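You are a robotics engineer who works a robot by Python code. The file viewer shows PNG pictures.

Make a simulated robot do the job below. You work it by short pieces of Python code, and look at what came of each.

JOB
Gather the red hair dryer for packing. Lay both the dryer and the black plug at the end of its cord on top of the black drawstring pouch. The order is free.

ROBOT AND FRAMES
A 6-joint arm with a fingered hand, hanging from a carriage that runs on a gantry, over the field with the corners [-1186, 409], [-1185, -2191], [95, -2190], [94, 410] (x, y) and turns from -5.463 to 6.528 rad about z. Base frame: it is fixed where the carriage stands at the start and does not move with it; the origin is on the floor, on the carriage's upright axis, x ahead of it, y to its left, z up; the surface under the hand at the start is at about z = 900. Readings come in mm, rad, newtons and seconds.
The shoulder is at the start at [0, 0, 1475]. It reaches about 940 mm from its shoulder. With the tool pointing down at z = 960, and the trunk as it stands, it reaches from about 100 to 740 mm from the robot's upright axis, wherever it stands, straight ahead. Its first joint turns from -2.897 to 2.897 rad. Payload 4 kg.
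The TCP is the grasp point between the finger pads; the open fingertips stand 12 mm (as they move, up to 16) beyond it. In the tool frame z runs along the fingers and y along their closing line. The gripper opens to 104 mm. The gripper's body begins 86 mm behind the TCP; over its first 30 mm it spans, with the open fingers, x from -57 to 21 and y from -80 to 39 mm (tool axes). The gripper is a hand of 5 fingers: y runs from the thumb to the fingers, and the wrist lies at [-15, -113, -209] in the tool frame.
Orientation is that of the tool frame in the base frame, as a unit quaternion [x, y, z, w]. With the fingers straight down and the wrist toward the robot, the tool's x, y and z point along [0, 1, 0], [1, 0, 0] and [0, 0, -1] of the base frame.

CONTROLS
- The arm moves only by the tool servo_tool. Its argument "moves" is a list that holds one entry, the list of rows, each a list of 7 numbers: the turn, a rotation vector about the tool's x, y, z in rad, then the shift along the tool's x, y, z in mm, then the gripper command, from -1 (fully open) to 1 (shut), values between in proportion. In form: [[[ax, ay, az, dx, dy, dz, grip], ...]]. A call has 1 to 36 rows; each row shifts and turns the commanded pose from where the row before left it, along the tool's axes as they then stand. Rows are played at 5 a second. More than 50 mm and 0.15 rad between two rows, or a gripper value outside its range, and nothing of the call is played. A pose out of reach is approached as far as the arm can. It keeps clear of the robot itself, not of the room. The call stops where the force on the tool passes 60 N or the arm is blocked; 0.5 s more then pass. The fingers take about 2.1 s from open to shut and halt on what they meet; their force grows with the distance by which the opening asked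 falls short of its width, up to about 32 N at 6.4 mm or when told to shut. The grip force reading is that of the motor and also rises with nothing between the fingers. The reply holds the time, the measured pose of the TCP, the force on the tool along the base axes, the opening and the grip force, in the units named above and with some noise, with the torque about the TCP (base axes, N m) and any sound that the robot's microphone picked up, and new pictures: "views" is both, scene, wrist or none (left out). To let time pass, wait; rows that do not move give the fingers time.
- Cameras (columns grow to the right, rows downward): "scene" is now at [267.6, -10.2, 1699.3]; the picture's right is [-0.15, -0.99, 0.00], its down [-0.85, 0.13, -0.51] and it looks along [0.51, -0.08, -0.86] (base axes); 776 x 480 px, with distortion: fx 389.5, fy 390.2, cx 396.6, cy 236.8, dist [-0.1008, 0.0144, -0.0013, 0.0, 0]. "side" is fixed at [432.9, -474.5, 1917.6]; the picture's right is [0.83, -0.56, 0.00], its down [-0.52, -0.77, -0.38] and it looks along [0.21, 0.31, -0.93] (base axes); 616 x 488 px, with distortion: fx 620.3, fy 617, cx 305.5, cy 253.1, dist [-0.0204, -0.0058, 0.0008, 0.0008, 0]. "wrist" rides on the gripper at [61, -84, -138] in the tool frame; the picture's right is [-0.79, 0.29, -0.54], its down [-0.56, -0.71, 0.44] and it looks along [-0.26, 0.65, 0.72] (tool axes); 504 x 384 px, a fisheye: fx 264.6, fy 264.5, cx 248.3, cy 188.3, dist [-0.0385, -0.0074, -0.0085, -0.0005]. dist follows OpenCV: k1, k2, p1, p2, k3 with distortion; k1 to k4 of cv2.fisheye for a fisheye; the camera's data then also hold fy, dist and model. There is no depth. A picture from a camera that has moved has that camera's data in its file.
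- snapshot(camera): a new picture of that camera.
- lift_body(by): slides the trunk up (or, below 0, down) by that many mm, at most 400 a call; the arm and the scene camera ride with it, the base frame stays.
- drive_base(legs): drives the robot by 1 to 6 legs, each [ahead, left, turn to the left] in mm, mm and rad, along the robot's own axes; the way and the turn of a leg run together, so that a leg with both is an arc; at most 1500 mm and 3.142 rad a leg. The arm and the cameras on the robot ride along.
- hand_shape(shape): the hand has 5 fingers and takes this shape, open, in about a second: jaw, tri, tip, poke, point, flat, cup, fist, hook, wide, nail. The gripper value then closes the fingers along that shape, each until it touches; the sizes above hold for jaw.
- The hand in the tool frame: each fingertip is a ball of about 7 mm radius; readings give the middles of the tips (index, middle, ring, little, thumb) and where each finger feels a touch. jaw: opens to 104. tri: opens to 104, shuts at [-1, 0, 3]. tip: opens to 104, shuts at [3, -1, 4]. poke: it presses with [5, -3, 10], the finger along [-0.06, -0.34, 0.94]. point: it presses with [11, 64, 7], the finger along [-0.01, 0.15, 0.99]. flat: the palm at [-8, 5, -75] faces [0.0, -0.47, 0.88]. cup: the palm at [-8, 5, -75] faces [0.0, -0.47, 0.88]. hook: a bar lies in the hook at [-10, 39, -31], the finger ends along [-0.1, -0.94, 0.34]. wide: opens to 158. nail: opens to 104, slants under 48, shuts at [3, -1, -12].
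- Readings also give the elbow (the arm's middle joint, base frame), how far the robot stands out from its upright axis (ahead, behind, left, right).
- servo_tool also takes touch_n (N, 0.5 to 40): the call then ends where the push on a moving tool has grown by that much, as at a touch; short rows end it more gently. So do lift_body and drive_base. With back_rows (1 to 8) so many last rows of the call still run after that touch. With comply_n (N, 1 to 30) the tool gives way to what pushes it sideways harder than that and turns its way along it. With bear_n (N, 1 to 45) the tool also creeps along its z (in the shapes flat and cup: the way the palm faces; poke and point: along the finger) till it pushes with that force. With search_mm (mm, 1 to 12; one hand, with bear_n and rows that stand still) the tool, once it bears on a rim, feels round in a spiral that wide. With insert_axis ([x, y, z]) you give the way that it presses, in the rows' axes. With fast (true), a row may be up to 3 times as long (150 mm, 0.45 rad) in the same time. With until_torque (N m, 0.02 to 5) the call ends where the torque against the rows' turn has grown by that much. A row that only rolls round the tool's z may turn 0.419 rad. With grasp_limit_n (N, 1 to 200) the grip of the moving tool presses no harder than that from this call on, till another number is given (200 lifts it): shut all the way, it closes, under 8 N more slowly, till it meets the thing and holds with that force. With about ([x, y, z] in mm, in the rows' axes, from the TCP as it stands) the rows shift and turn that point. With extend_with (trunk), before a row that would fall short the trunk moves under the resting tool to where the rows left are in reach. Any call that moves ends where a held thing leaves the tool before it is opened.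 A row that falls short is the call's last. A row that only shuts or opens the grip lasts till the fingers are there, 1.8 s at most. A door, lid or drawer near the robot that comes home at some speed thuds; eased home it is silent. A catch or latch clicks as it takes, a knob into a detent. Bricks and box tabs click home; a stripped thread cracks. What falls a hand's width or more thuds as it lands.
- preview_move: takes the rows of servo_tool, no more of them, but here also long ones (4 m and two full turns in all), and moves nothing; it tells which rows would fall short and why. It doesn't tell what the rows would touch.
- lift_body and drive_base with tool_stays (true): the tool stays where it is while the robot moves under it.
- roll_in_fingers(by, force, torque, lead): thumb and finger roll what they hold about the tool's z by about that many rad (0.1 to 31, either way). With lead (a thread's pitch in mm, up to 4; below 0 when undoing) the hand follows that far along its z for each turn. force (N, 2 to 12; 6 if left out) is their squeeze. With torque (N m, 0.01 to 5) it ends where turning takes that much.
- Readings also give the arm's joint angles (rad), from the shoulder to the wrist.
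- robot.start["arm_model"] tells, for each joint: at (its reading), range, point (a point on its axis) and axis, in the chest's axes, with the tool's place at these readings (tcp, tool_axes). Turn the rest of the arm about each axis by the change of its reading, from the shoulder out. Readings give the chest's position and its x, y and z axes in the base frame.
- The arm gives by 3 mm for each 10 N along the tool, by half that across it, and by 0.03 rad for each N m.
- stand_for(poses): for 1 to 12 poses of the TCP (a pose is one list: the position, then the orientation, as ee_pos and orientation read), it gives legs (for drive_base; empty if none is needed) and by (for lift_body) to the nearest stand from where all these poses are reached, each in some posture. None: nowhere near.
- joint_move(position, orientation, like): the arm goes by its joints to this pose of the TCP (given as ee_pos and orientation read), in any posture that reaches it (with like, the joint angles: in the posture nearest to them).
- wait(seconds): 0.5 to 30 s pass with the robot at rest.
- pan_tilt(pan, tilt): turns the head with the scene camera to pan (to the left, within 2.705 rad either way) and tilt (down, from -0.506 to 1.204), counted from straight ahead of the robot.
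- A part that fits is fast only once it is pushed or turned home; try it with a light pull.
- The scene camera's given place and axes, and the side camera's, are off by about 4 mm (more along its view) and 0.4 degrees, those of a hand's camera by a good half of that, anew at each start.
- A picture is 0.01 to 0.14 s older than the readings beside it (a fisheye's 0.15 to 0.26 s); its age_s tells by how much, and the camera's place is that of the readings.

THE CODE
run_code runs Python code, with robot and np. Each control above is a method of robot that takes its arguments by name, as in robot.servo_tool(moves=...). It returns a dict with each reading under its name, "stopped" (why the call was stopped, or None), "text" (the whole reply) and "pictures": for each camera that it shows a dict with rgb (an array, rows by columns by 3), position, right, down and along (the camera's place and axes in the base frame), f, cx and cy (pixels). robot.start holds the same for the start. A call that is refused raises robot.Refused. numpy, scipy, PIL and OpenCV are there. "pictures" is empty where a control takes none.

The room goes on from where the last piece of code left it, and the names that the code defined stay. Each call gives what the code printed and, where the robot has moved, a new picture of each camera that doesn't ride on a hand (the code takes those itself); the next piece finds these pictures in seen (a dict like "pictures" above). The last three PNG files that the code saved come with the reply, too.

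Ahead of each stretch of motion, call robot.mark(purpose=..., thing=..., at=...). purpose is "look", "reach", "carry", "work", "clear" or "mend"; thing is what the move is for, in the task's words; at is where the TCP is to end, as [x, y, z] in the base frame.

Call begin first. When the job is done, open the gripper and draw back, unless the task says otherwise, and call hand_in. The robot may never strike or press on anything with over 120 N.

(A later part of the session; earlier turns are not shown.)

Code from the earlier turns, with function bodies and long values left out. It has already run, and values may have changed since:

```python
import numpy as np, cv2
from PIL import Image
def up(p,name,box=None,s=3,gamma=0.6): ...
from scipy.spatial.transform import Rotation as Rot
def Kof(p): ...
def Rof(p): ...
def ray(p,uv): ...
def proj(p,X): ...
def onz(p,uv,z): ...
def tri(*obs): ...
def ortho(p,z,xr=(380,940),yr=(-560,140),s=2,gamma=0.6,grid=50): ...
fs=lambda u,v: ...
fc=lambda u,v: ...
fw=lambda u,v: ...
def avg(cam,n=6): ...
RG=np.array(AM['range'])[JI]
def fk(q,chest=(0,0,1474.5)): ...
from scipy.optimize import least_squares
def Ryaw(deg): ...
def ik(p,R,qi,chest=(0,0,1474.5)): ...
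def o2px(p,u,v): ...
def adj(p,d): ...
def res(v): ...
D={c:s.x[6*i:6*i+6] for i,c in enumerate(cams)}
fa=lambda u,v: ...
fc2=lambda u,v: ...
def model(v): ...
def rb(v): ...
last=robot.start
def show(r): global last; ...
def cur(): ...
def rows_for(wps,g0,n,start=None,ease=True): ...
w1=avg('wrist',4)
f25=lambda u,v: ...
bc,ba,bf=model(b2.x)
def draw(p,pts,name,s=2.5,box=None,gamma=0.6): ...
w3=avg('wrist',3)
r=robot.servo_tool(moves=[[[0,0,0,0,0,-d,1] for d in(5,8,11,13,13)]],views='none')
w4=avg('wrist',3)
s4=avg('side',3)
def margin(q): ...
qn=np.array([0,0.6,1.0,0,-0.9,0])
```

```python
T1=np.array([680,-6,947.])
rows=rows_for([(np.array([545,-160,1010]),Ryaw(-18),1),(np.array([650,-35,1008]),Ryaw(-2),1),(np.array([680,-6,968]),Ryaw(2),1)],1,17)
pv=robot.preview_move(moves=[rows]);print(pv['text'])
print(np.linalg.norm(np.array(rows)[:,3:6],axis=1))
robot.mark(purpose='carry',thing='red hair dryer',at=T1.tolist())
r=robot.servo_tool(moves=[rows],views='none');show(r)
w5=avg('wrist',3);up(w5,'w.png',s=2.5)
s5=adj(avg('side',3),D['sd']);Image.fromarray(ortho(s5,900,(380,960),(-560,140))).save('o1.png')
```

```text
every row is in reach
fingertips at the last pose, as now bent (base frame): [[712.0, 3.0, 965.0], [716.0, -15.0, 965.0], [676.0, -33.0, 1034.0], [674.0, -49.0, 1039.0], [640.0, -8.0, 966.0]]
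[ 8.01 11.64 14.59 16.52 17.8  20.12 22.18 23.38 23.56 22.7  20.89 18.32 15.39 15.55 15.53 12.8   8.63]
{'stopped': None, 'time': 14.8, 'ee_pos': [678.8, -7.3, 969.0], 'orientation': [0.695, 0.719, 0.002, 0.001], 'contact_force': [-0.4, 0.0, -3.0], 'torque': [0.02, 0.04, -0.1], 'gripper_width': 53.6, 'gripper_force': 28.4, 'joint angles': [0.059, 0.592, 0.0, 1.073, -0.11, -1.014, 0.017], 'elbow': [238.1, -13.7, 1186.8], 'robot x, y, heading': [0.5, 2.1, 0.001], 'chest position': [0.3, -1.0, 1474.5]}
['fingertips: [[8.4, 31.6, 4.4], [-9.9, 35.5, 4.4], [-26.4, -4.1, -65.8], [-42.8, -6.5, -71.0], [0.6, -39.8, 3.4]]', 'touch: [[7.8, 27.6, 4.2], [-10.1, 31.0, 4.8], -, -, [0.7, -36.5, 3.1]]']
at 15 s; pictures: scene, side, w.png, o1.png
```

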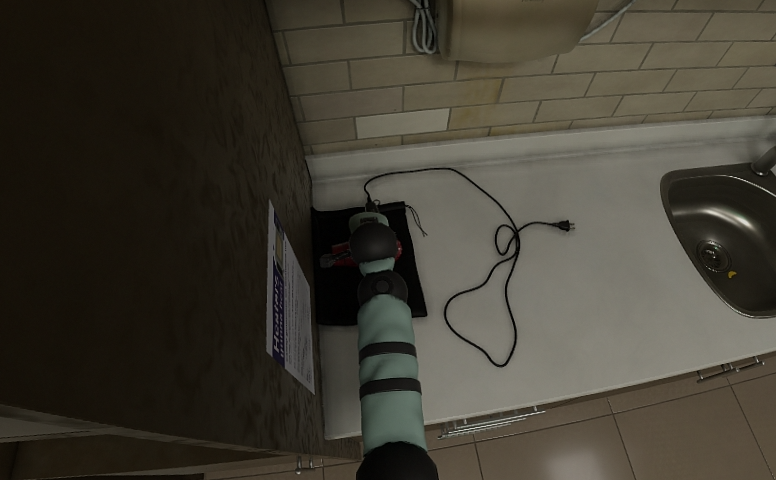

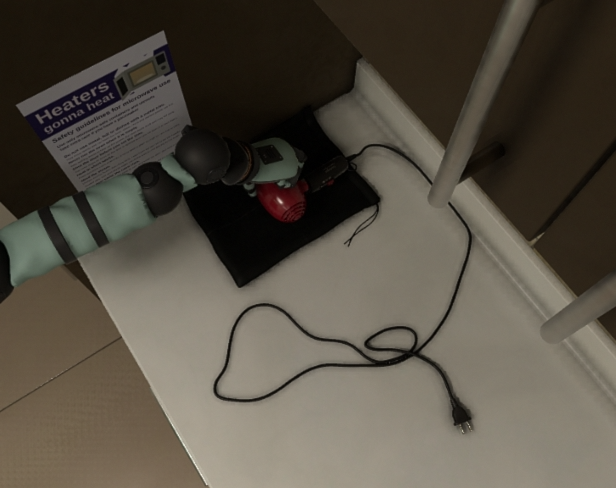

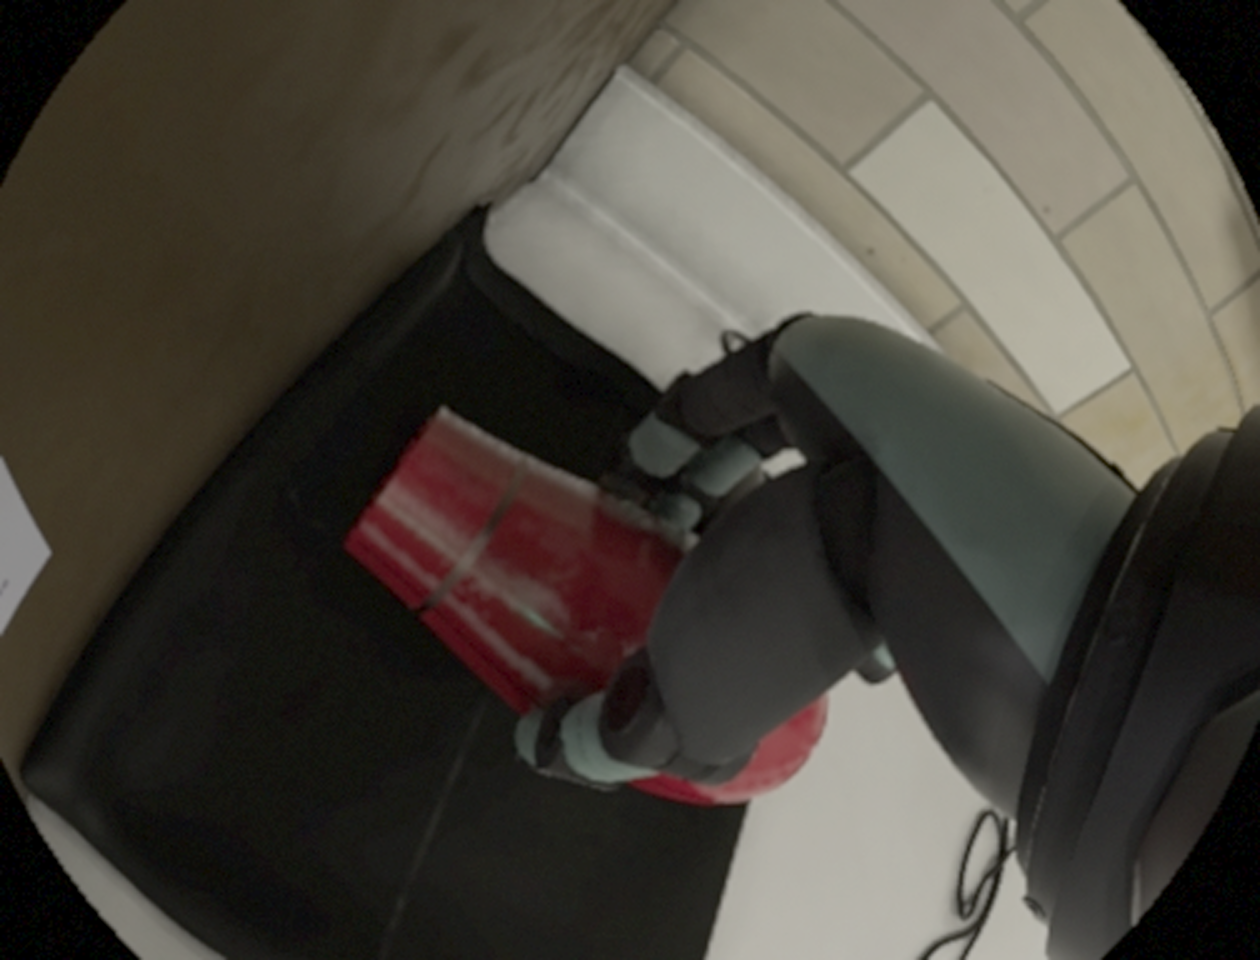

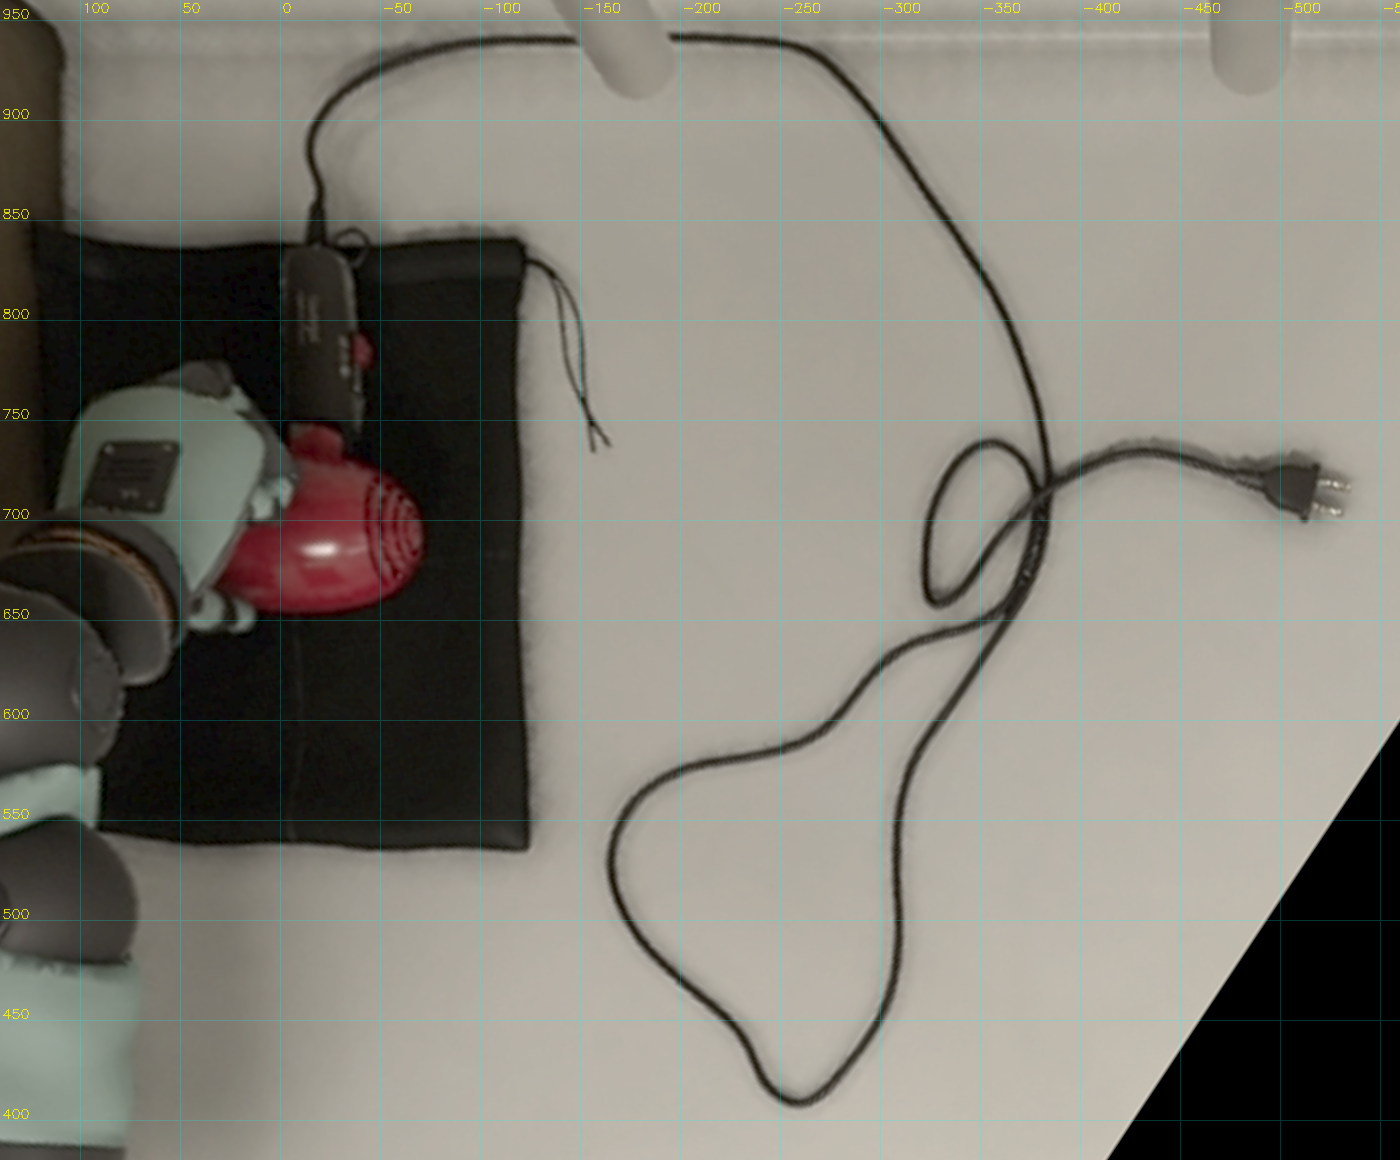

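```python
robot.mark(purpose='carry',thing='red hair dryer',at=[679.,-7.,945.])
r=robot.servo_tool(moves=[[[0,0,0,0,0,4,1]]*9],touch_n=3.5,views='none');show(r)
w6=avg('wrist',3);up(w6,'w.png',s=2.5)
s6=adj(avg('side',3),D['sd']);up(s6,'side.png',(170,90,410,300),5)
```

```text
{'stopped': "stopped in row 6: the force on the tool changed by as much as was asked; the commanded pose now lies on the row's line, as far along as the tool got", 'time': 16.5, 'ee_pos': [680.0, -5.4, 952.6], 'orientation': [0.694, 0.72, 0.002, 0.003], 'contact_force': [0.5, -0.3, 0.2], 'torque': [-0.04, 0.01, -0.03], 'gripper_width': 14.0, 'gripper_force': 28.2, 'joint angles': [0.058, 0.593, 0.0, 1.023, -0.099, -0.962, 0.005], 'elbow': [242.6, -14.8, 1184.0], 'robot x, y, heading': [0.5, 2.1, 0.001], 'chest position': [0.6, -0.9, 1474.5]}
['fingertips: [[5.2, 7.8, 1.9], [-9.7, 3.8, -1.7], [-27.2, -3.4, -64.9], [-42.8, -6.5, -71.0], [1.7, 0.8, -3.9]]', "stopped in row 6: the force on the tool changed by as much as was asked; the commanded pose now lies on the row's line, as far along as the tool got"]
at 17 s; pictures: scene, side, w.png, side.png
```

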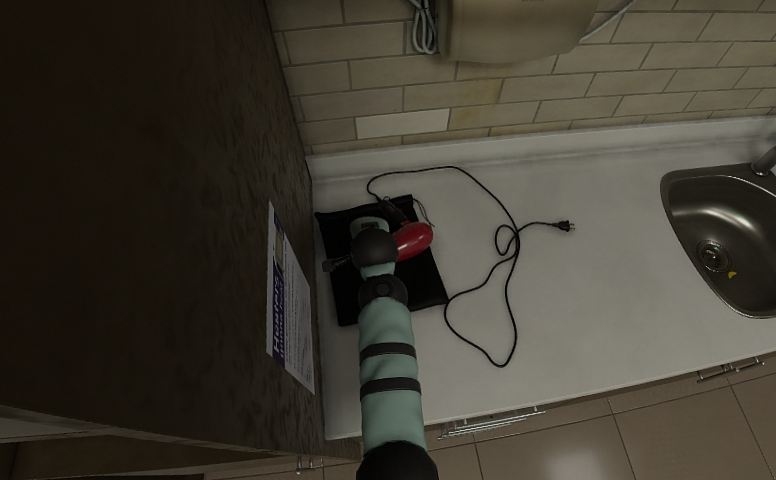

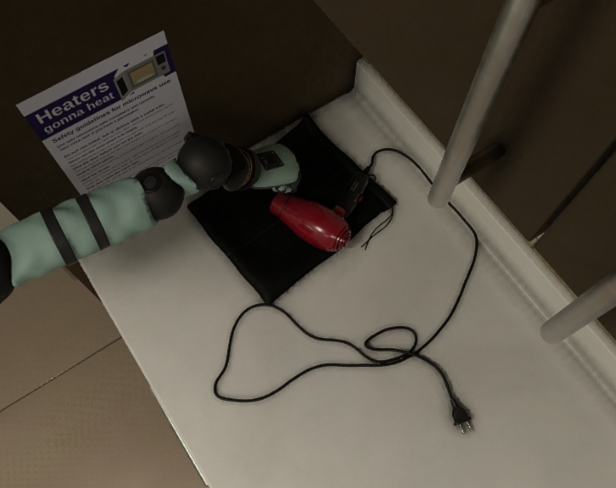

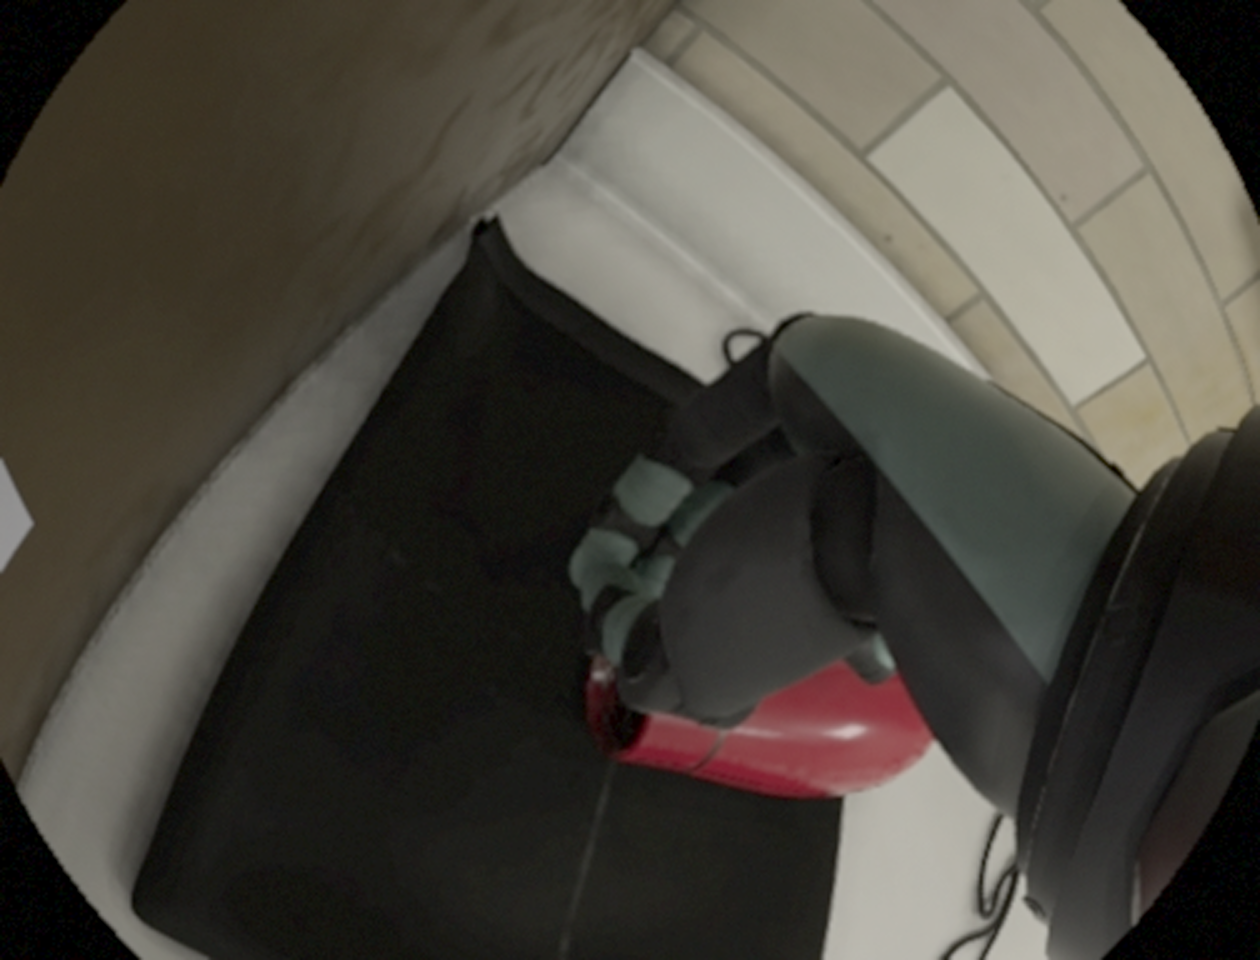

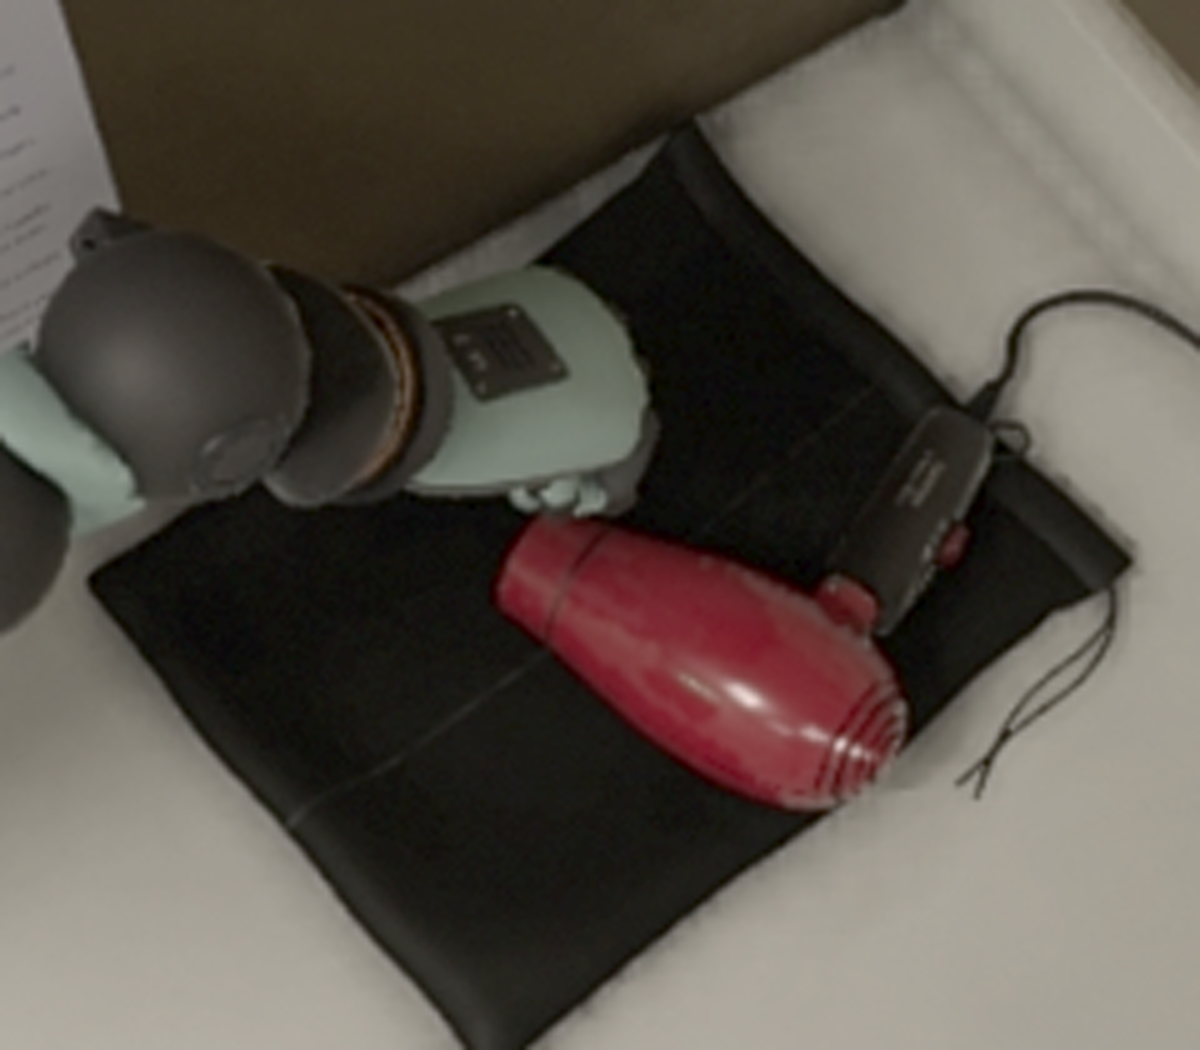

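```python
print(r['text'])
s6=adj(avg('side',6),D['sd']);c6=adj(avg('scene',6),D['sc'])
Image.fromarray(ortho(s6,904,(480,960),(-260,140),2.5)).save('o1.png')
Image.fromarray(ortho(c6,904,(480,960),(-260,140),2.5)).save('o2.png')
Image.fromarray(ortho(adj(s4,D['sd']),904,(480,960),(-260,140),2.5)).save('o3.png')
f5=lambda u,v:(170+(u+.5)/5-.5,90+(v+.5)/5-.5)
print('far right',onz(s6,f5(1133,560),905),'near left',onz(s6,f5(88,582),925), tri((s6,f5(88,582)),(w6,f25(135,910))))
print('far left',tri((s6,f5(690,118)),(w6,f25(495,216))))
print('near right',onz(s6,(271,304),903))
```

```text
time: 16.5
ee_pos: [680.0, -5.4, 952.6]
orientation: [0.694, 0.72, 0.002, 0.003]
contact_force: [0.5, -0.3, 0.2]
torque: [-0.04, 0.01, -0.03]
gripper_width: 14.0
gripper_force: 28.2
shape: tri
fingertips: [[5.2, 7.8, 1.9], [-9.7, 3.8, -1.7], [-27.2, -3.4, -64.9], [-42.8, -6.5, -71.0], [1.7, 0.8, -3.9]]
joint angles: [0.058, 0.593, 0.0, 1.023, -0.099, -0.962, 0.005]
elbow: [242.6, -14.8, 1184.0]
joints allow a turn about the tool's z of: [0.873, -0.524]
trunk travel left (down, up): [-425.0, 173.0]
robot x, y, heading: [0.5, 2.1, 0.001]
stands out: [730.0, 94.0, 94.0, 94.0]
chest position: [0.6, -0.9, 1474.5]
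chest axes: [[1.0, 0.0, 0.0], [0.0, 1.0, 0.0], [0.0, 0.0, 1.0]]
head pan, tilt: [-0.15, 1.031]
stopped in row 6: the force on the tool changed by as much as was asked; the commanded pose now lies on the row's line, as far along as the tool got
far right [ 860.48 -142.67  905.  ] near left [536.25  50.1  925.  ] (array([538.7,  59.9, 905.6]), [0.7, 0.7])
far left (array([825.6,  95.8, 922.4]), [1.4, 1.4])
near right [ 564.95 -181.03  903.  ]
at 17 s; pictures: o1.png, o2.png, o3.png
```

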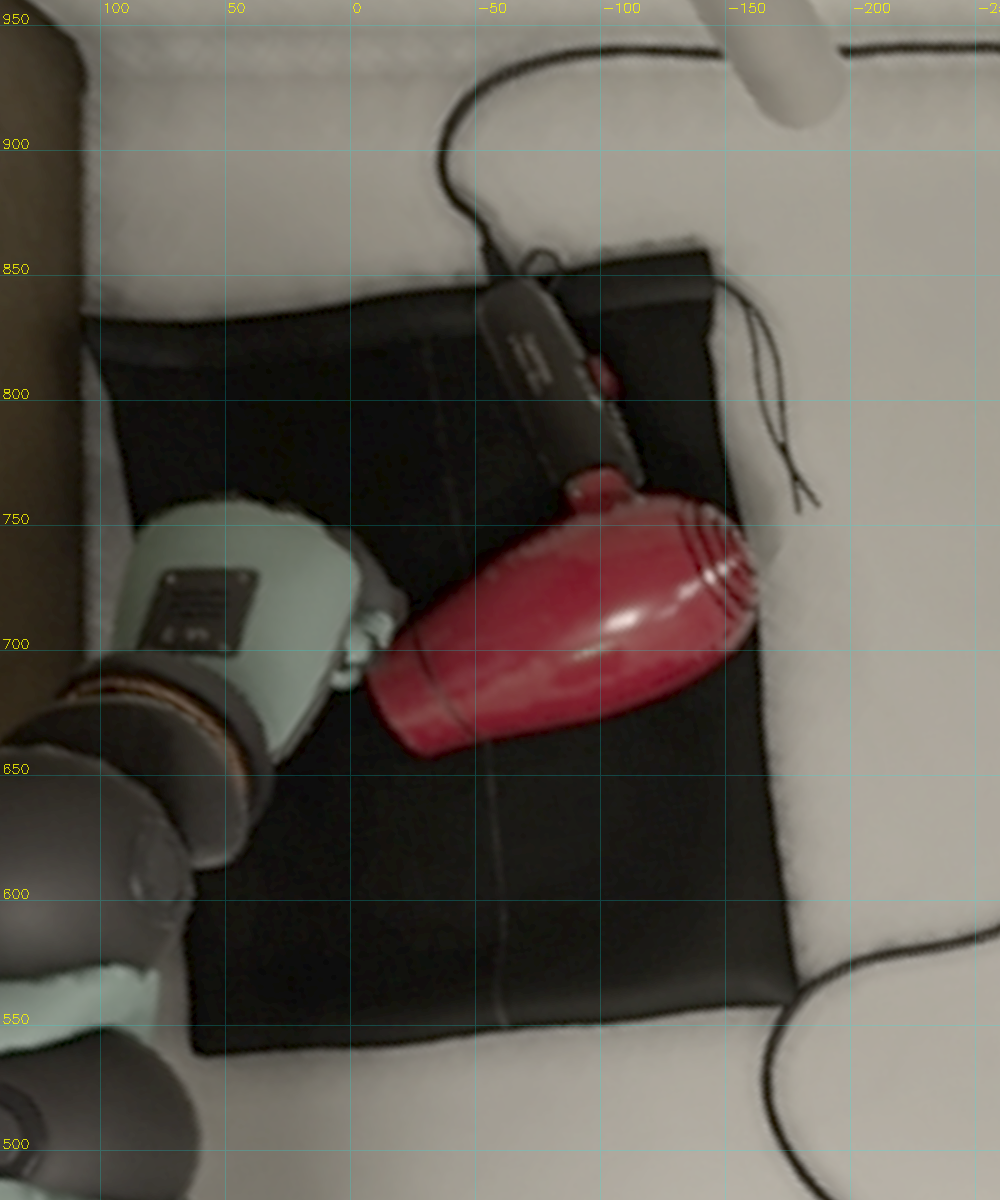

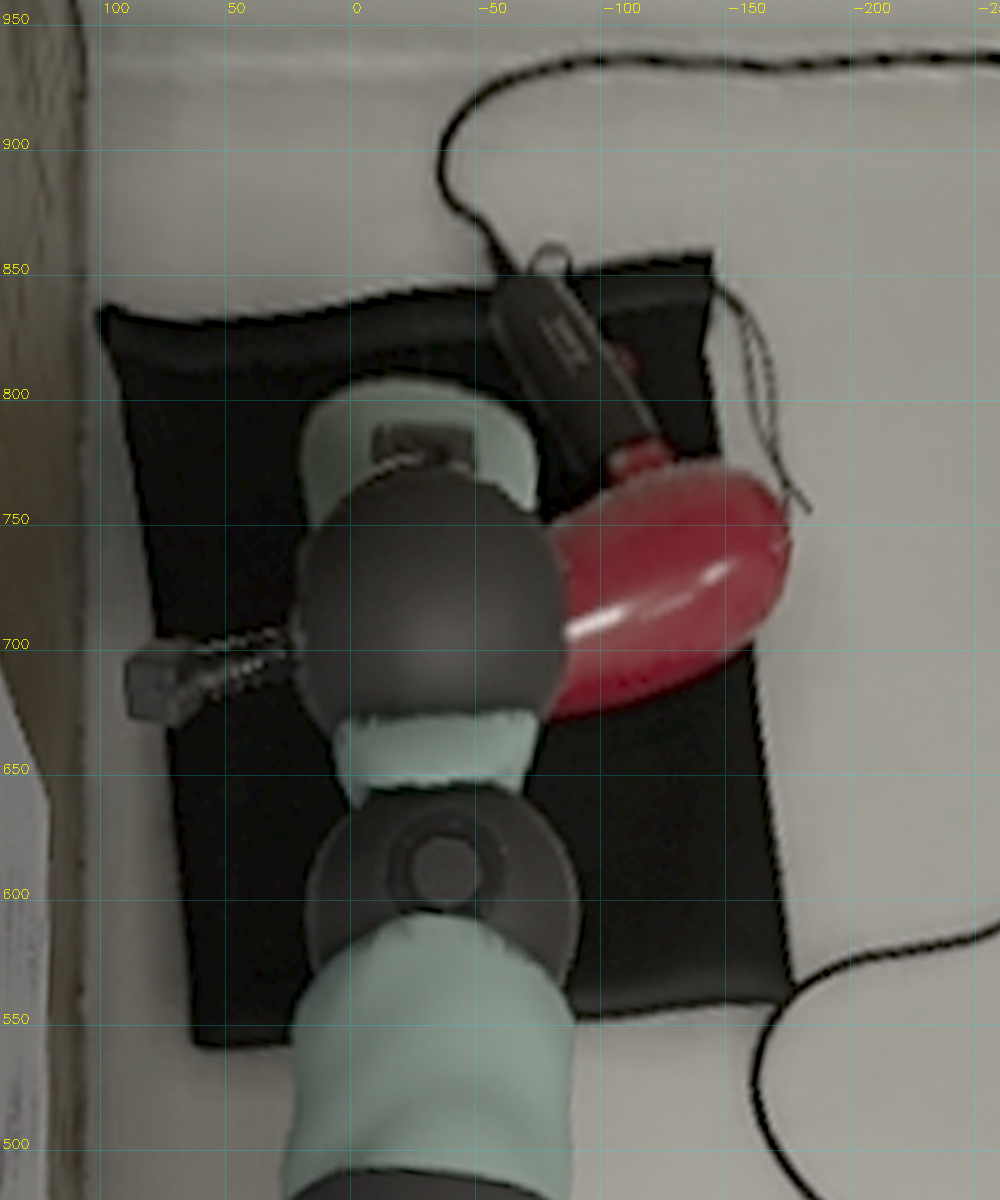

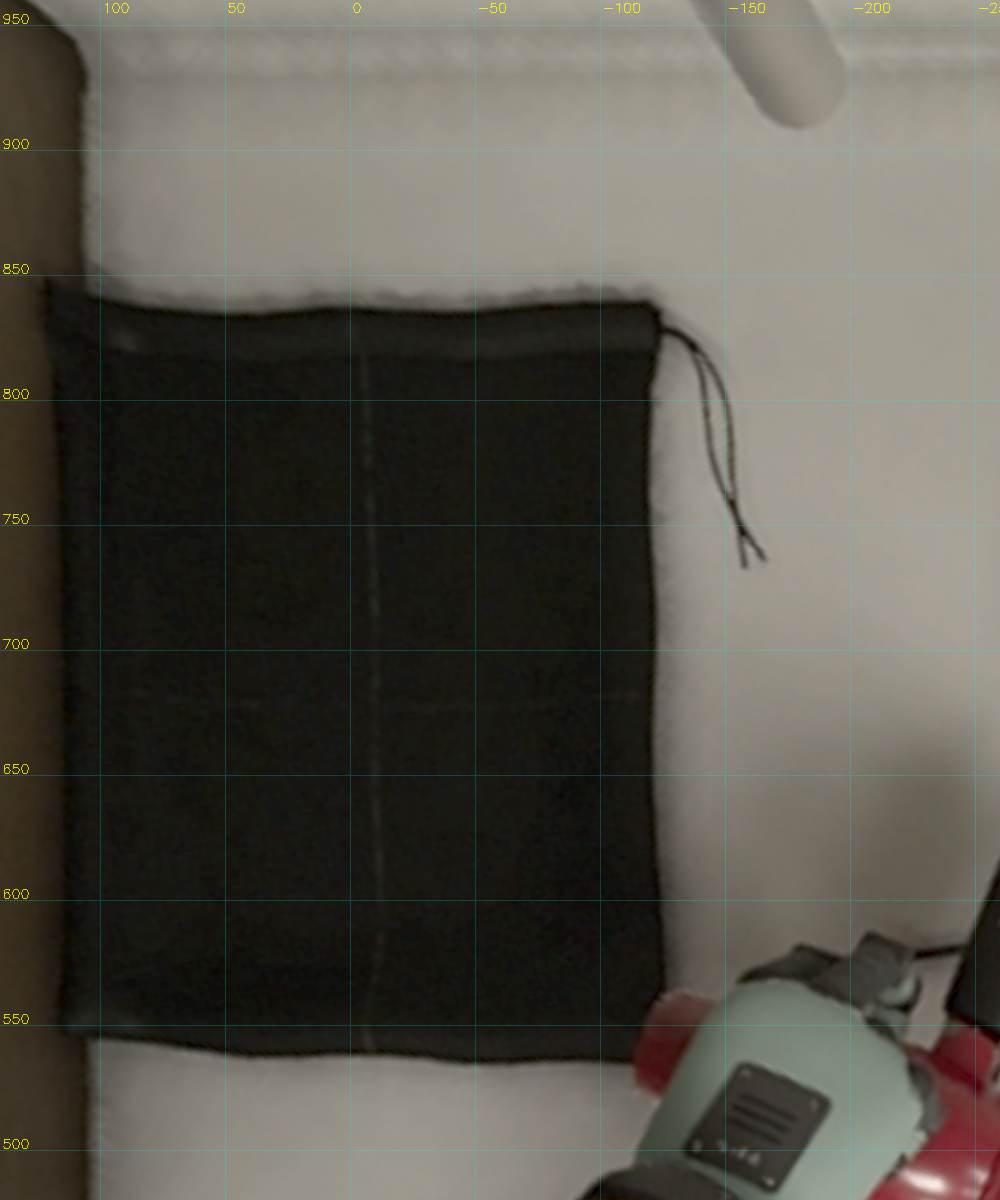

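```python
prof=bf
def fitbar(rays,v0,extra=None):
    def f(v):
        c=v[:3];a=np.array([np.cos(v[3])*np.cos(v[4]),np.sin(v[3])*np.cos(v[4]),np.sin(v[4])]);r=[]
        for o,d in rays:
            t=(c-o)@d+np.arange(-110,110,.5);P=o+t[:,None]*d-c;s_=P@a;rho=np.linalg.norm(P-s_[:,None]*a,axis=1)
            r.append(np.min(rho-prof(np.clip(s_,-62,82))+np.maximum(s_-82,0)*3+np.maximum(-62-s_,0)*3))
        if extra:
            for (o,d),sv in extra: # rays through a ring of the barrel
                t=(c+sv*a-o)@d+np.arange(-50,50,.25);P=o+t[:,None]*d-c;s_=P@a;rho=np.linalg.norm(P-s_[:,None]*a,axis=1)
                e=np.hypot(s_-sv,rho-prof(sv));r.append(e.min())
        return np.array(r)
    s=least_squares(f,v0,diff_step=1e-4,x_scale=[1,1,1,.01,.01]);v=s.x
    return v[:3],np.array([np.cos(v[3])*np.cos(v[4]),np.sin(v[3])*np.cos(v[4]),np.sin(v[4])]),np.degrees(v[3:]),s.fun
# groove ring position from the first view
o,d=ray(w1,f25(425,539));t=np.arange(100,300,.2);P=o+t[:,None]*d-bc;s_=P@ba;rho=np.linalg.norm(P-s_[:,None]*ba,axis=1);i=np.argmin(rho-prof(np.clip(s_,-62,82)));SG=s_[i];print('groove s',SG)
oc=lambda p,u,v:proj(p,[960-v/2.5,140-u/2.5,904])[0]
A=[(540,515),(610,524),(700,553),(790,581),(885,660),(497,602),(548,642),(620,712),(700,767),(780,806),(830,805)]
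C=[(545,525),(600,492),(720,460),(765,480),(560,719),(650,698),(730,665),(775,610)]
W=[(620,762),(692,775),(770,793),(830,796),(900,770)]
rays=[ray(s6,f5(*u)) for u in A]+[ray(c6,oc(c6,*u)) for u in C]+[ray(w6,f25(*u)) for u in W]
ex=[(ray(s6,f5(608,527)),SG),(ray(s6,f5(548,640)),SG),(ray(s6,f5(570,580)),SG),(ray(w6,f25(692,773)),SG),(ray(w6,f25(722,735)),SG)]
c2,a2,ang,fun=fitbar(rays,np.array([708,-105,938,np.radians(113),0.01]),ex);print(c2,ang,fun)
n1=np.cross(a2,[0,0,1]);n1/=np.linalg.norm(n1);n2=np.cross(a2,n1)
print('rear',c2-68*a2,'nozzle',c2+81*a2)
ring=[c2+s_*a2+prof(s_)*(np.cos(t)*n1+np.sin(t)*n2) for s_ in(-40,-20,13,SG,81) for t in np.arange(0,6.28,.2)]
draw(s6,[(ring,(0,255,0))],'side.png',6,(240,140,410,270))
draw(w6,[(ring,(0,255,0))],'w.png',5,(200,190,400,340))
for z in(925,935,945):
    X=onz(s6,f5(826,565),z);print('handle front',X,(X-c2)@a2)
# how the dryer sat in the hand just before the slip
Wh=[(443,406),(530,458),(590,484),(345,545),(425,610),(480,668),(525,712),(680,800),(740,803),(800,770),(828,715)]
ex=[(ray(w5,f25(530,460)),SG),(ray(w5,f25(425,608)),SG),(ray(w5,f25(480,540)),SG)]
ch,ah,angh,funh=fitbar([ray(w5,f25(*u)) for u in Wh],np.array([677,-23,965,np.radians(92),0.1]),ex);print('in hand',ch,angh,funh,'axis at the pinch',ch+16*ah)
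```

```text
groove s 57.704005768358066
[ 703.83 -105.65  932.93] [113.81  -1.7 ] [-0.51  1.84  0.65  2.63  1.62  0.76 -0.28  0.83 -0.48  1.94  0.98  2.87  2.09  1.82 -0.72  1.28  1.64  3.3   0.61  1.41  0.36  0.7   0.73 -0.98
  1.52  0.07  0.98  0.67  1.55]
rear [ 731.27 -167.83  934.95] nozzle [671.14 -31.57 930.52]
handle front [759.33 -90.09 925.  ] -7.941519449937861
handle front [756.06 -93.97 935.  ] -10.46597316230596
handle front [752.79 -97.85 945.  ] -12.990426874674007
in hand [676.96 -24.   961.17] [91.96  5.16] [ 0.8  -0.69 -0.32  1.8  -1.15 -0.92 -0.43  0.1   1.06 -0.76  0.1   0.53  0.31  1.09] axis at the pinch [676.41  -8.08 962.61]
at 17 s; pictures: side.png, w.png
```

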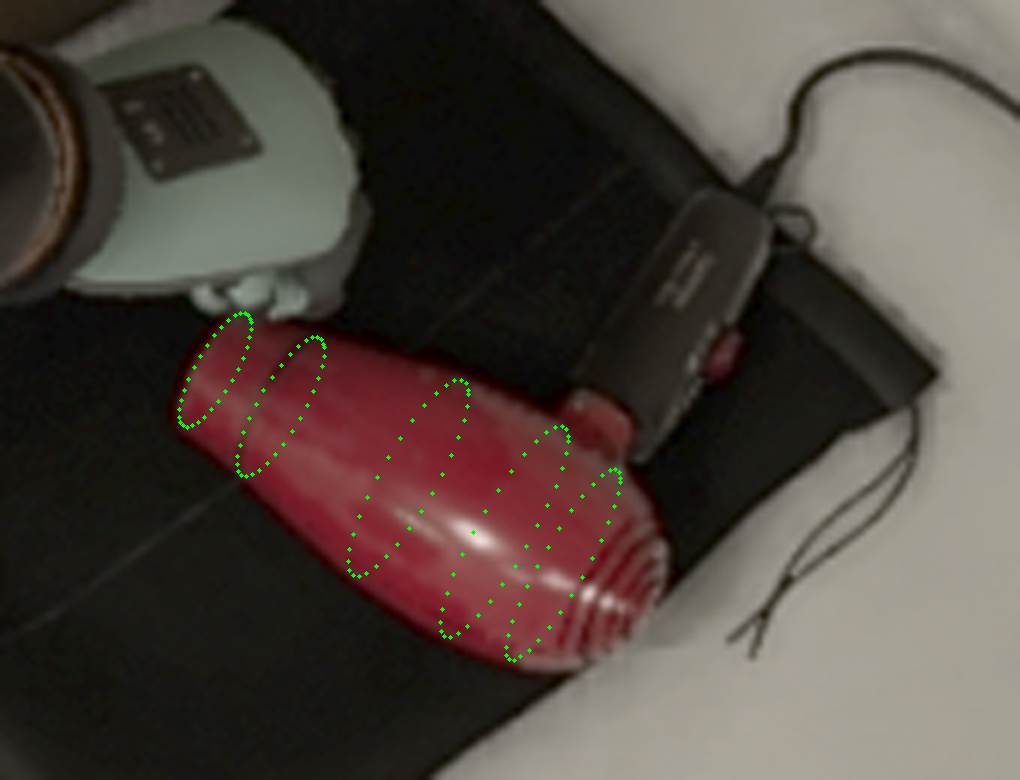

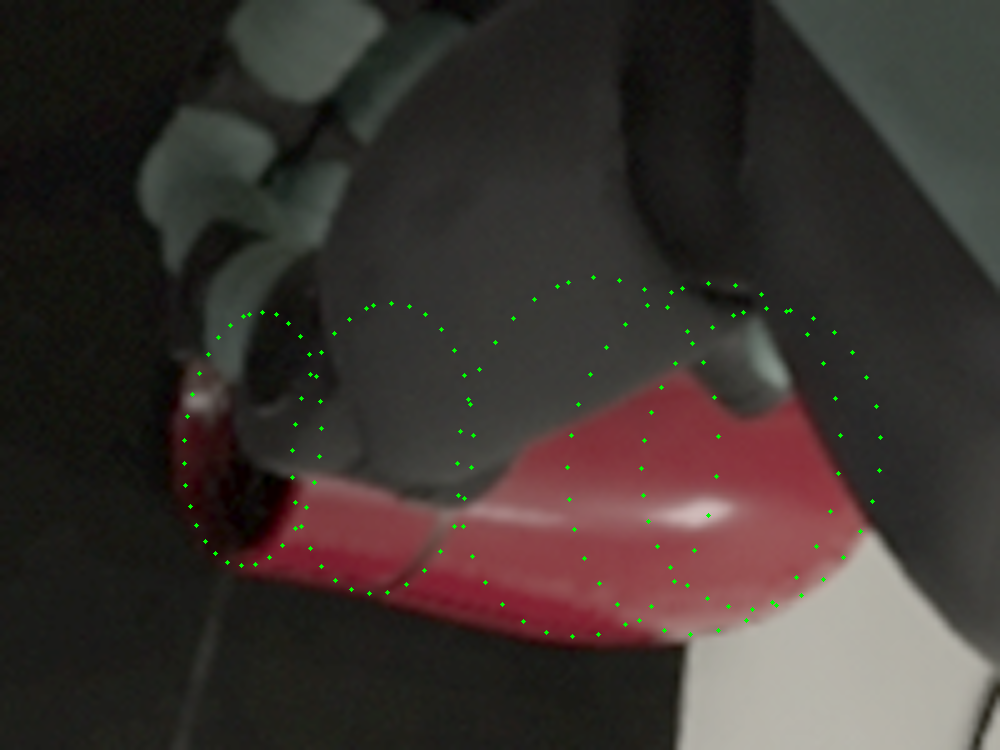

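```python
G2=c2+12*a2;print(G2)
gw=lambda w:float(1-2*w/104.)
rows=rows_for([(np.array([680,-10,978]),Ryaw(7),gw(55)),(np.array([688,-55,990]),Ryaw(18),gw(92)),(np.array([G2[0],G2[1],972]),Ryaw(23.8),gw(92))],gw(14),12)
print(robot.preview_move(moves=[rows])['text'])
robot.mark(purpose='mend',thing='red hair dryer',at=[float(G2[0]),float(G2[1]),933.])
r=robot.servo_tool(moves=[rows],views='none');show(r)
w7=avg('wrist',3)
p,R=cur();tips=np.array(last['fingertips'])
draw(w7,[(ring,(0,255,0)),(p+tips@R.T,(255,255,0)),(np.r_[p[:2],934]+tips[[0,1,4]]@R.T,(0,255,255))],'w.png',4,(100,140,380,384))
```

```text
[698.99 -94.67 932.57]
every row is in reach
fingertips at the last pose, as now bent (base frame): [[704.0, -87.0, 966.0], [705.0, -104.0, 970.0], [705.0, -123.0, 1032.0], [709.0, -138.0, 1038.0], [699.0, -95.0, 972.0]]
{'stopped': None, 'time': 19.8, 'ee_pos': [698.6, -95.2, 970.4], 'orientation': [0.545, 0.839, 0.0, -0.003], 'contact_force': [-0.6, -0.3, -0.5], 'torque': [-0.01, -0.04, 0.0], 'gripper_width': 93.1, 'gripper_force': 0.0, 'joint angles': [0.323, 0.934, 0.0, 0.428, -0.599, -0.764, -0.19], 'elbow': [304.3, -105.2, 1280.5], 'robot x, y, heading': [0.5, 2.1, 0.001], 'chest position': [0.5, -0.9, 1474.5]}
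['fingertips: [[10.4, 52.4, 4.2], [-10.1, 52.7, 3.5], [-26.3, -7.0, -54.3], [-42.2, -9.7, -61.6], [-0.4, -54.2, 2.8]]']
at 20 s; pictures: scene, side, w.png
```

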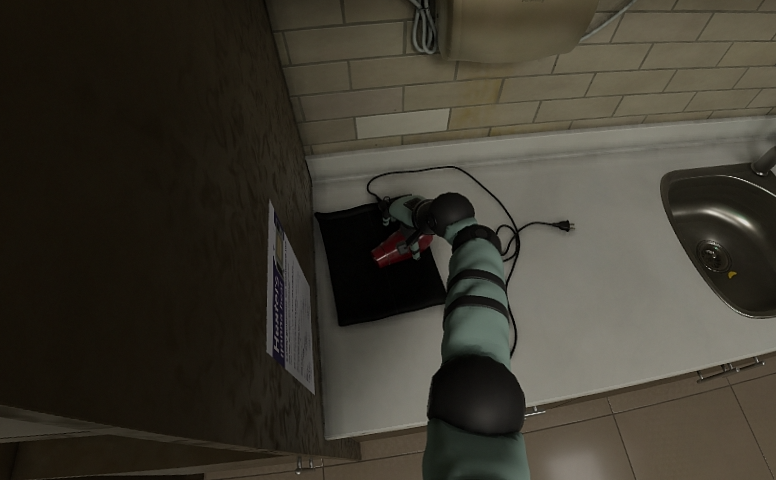

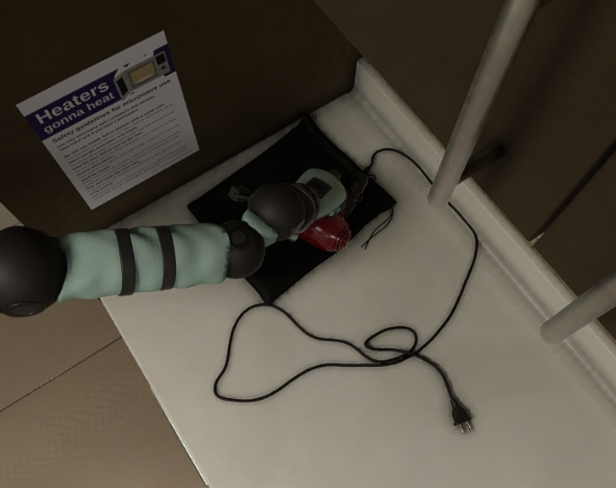

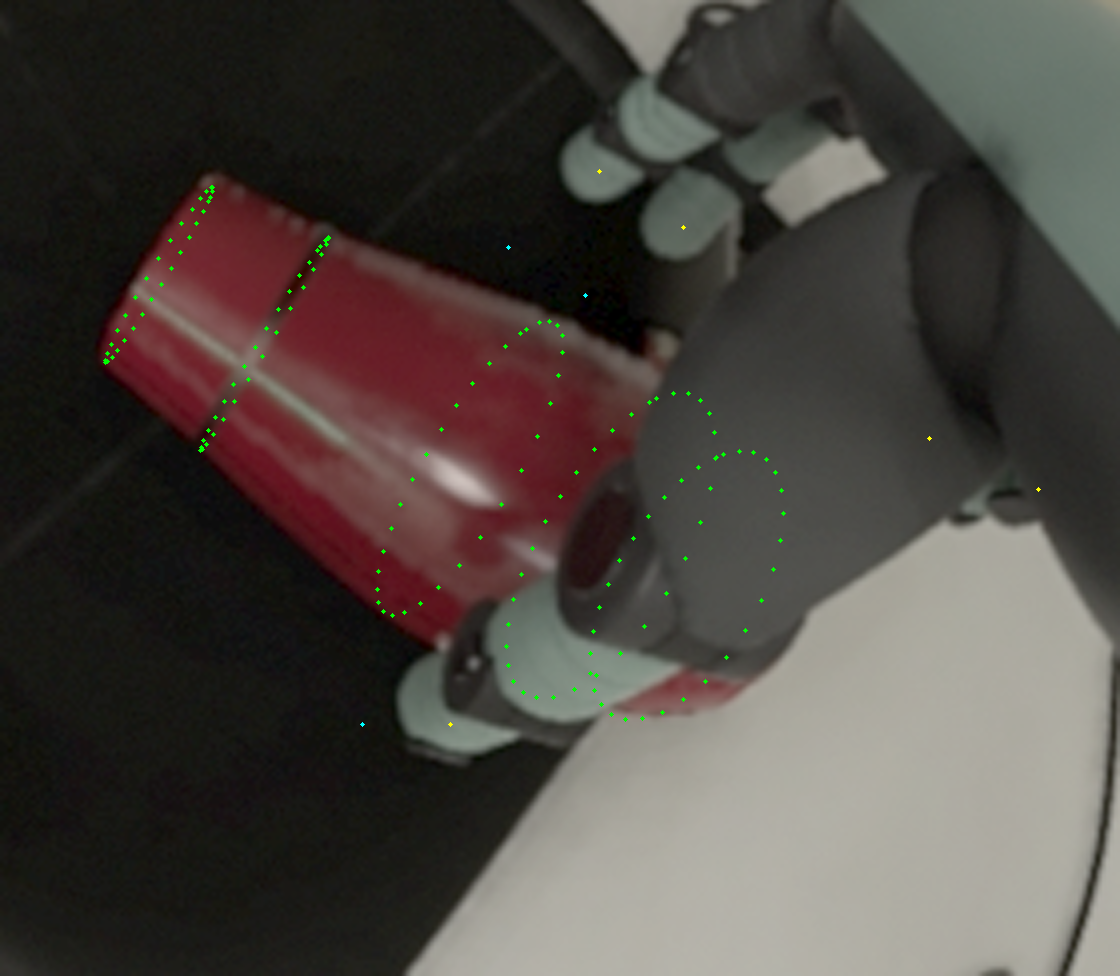

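```python
f4=lambda u,v:(100+(u+.5)/4-.5,140+(v+.5)/4-.5)
W7=[(218,172),(335,233),(450,273),(560,317),(645,353),(100,358),(200,452),(290,535),(370,598),(430,643),(680,716),(748,688)]
rays2=rays+2*[ray(w7,f4(*u)) for u in W7]
ex=[(ray(s6,f5(608,527)),SG),(ray(s6,f5(548,640)),SG),(ray(w7,f4(333,237)),SG),(ray(w7,f4(203,450)),SG),(ray(w7,f4(248,368)),SG)]
c2,a2,ang,fun=fitbar(rays2,np.r_[c2,np.radians([113.8,-1.7])],ex);print(c2,ang,np.abs(fun).mean())
def Rt(yaw,lean): return Ryaw(yaw)@Rot.from_euler('y',lean,degrees=True).as_matrix()
LEAN=-13
print('tool z',Rt(23.8,LEAN)[:,2],'tool x',Rt(23.8,LEAN)[:,0])
lat=np.array([np.cos(np.radians(ang[0]-90)),np.sin(np.radians(ang[0]-90)),0])
YW=ang[0]-90
G2=c2+10*a2+3*lat;G2[2]=c2[2]-4;print(G2)
cmd=(np.array([698.99,-94.67,972]),Ryaw(23.8))
rows=rows_for([(np.r_[G2[:2],948],Rt(YW,LEAN),gw(92)),(G2,Rt(YW,LEAN),gw(92))],gw(92),8,start=cmd,ease=False)
pv=robot.preview_move(moves=[rows]);print(pv['text'])
assert Rt(23.8,LEAN)[2,0]<0 and 'every row is in reach' in pv['text']
robot.mark(purpose='mend',thing='red hair dryer',at=G2.tolist())
r=robot.servo_tool(moves=[rows],touch_n=3,views='none');show(r)
w8=avg('wrist',3);up(w8,'w.png',s=2.5)
```

```text
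[ 703.85 -106.07  934.18] [115.33   2.19] 0.9654924323495124
tool z [ 0.09 -0.21 -0.97] tool x [-0.39  0.89 -0.22]
[702.29 -95.75 930.18]
every row is in reach
fingertips at the last pose, as now bent (base frame): [[746.0, -66.0, 922.0], [755.0, -83.0, 927.0], [702.0, -111.0, 988.0], [705.0, -125.0, 999.0], [654.0, -120.0, 926.0]]
{'stopped': "stopped in row 8: the force on the tool changed by as much as was asked; the commanded pose now lies on the row's line, as far along as the tool got", 'time': 22.5, 'ee_pos': [703.6, -97.2, 934.4], 'orientation': [0.53, 0.84, -0.063, 0.095], 'contact_force': [-0.5, 1.0, 0.8], 'torque': [-0.01, -0.01, 0.05], 'gripper_width': 93.1, 'gripper_force': 0.1, 'joint angles': [0.237, 0.771, 0.0, 0.635, -0.326, -0.742, -0.456], 'elbow': [280.7, -70.0, 1230.3], 'robot x, y, heading': [0.5, 2.1, 0.001], 'chest position': [0.7, -0.9, 1474.5]}
['fingertips: [[10.4, 52.4, 4.2], [-10.1, 52.7, 3.5], [-26.3, -7.0, -54.3], [-42.2, -9.7, -61.6], [-0.4, -54.2, 2.8]]', 'touch: [-, -, [-26.2, 2.1, -31.6], -, -]', "stopped in row 8: the force on the tool changed by as much as was asked; the commanded pose now lies on the row's line, as far along as the tool got"]
at 22 s; pictures: scene, side, w.png
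```

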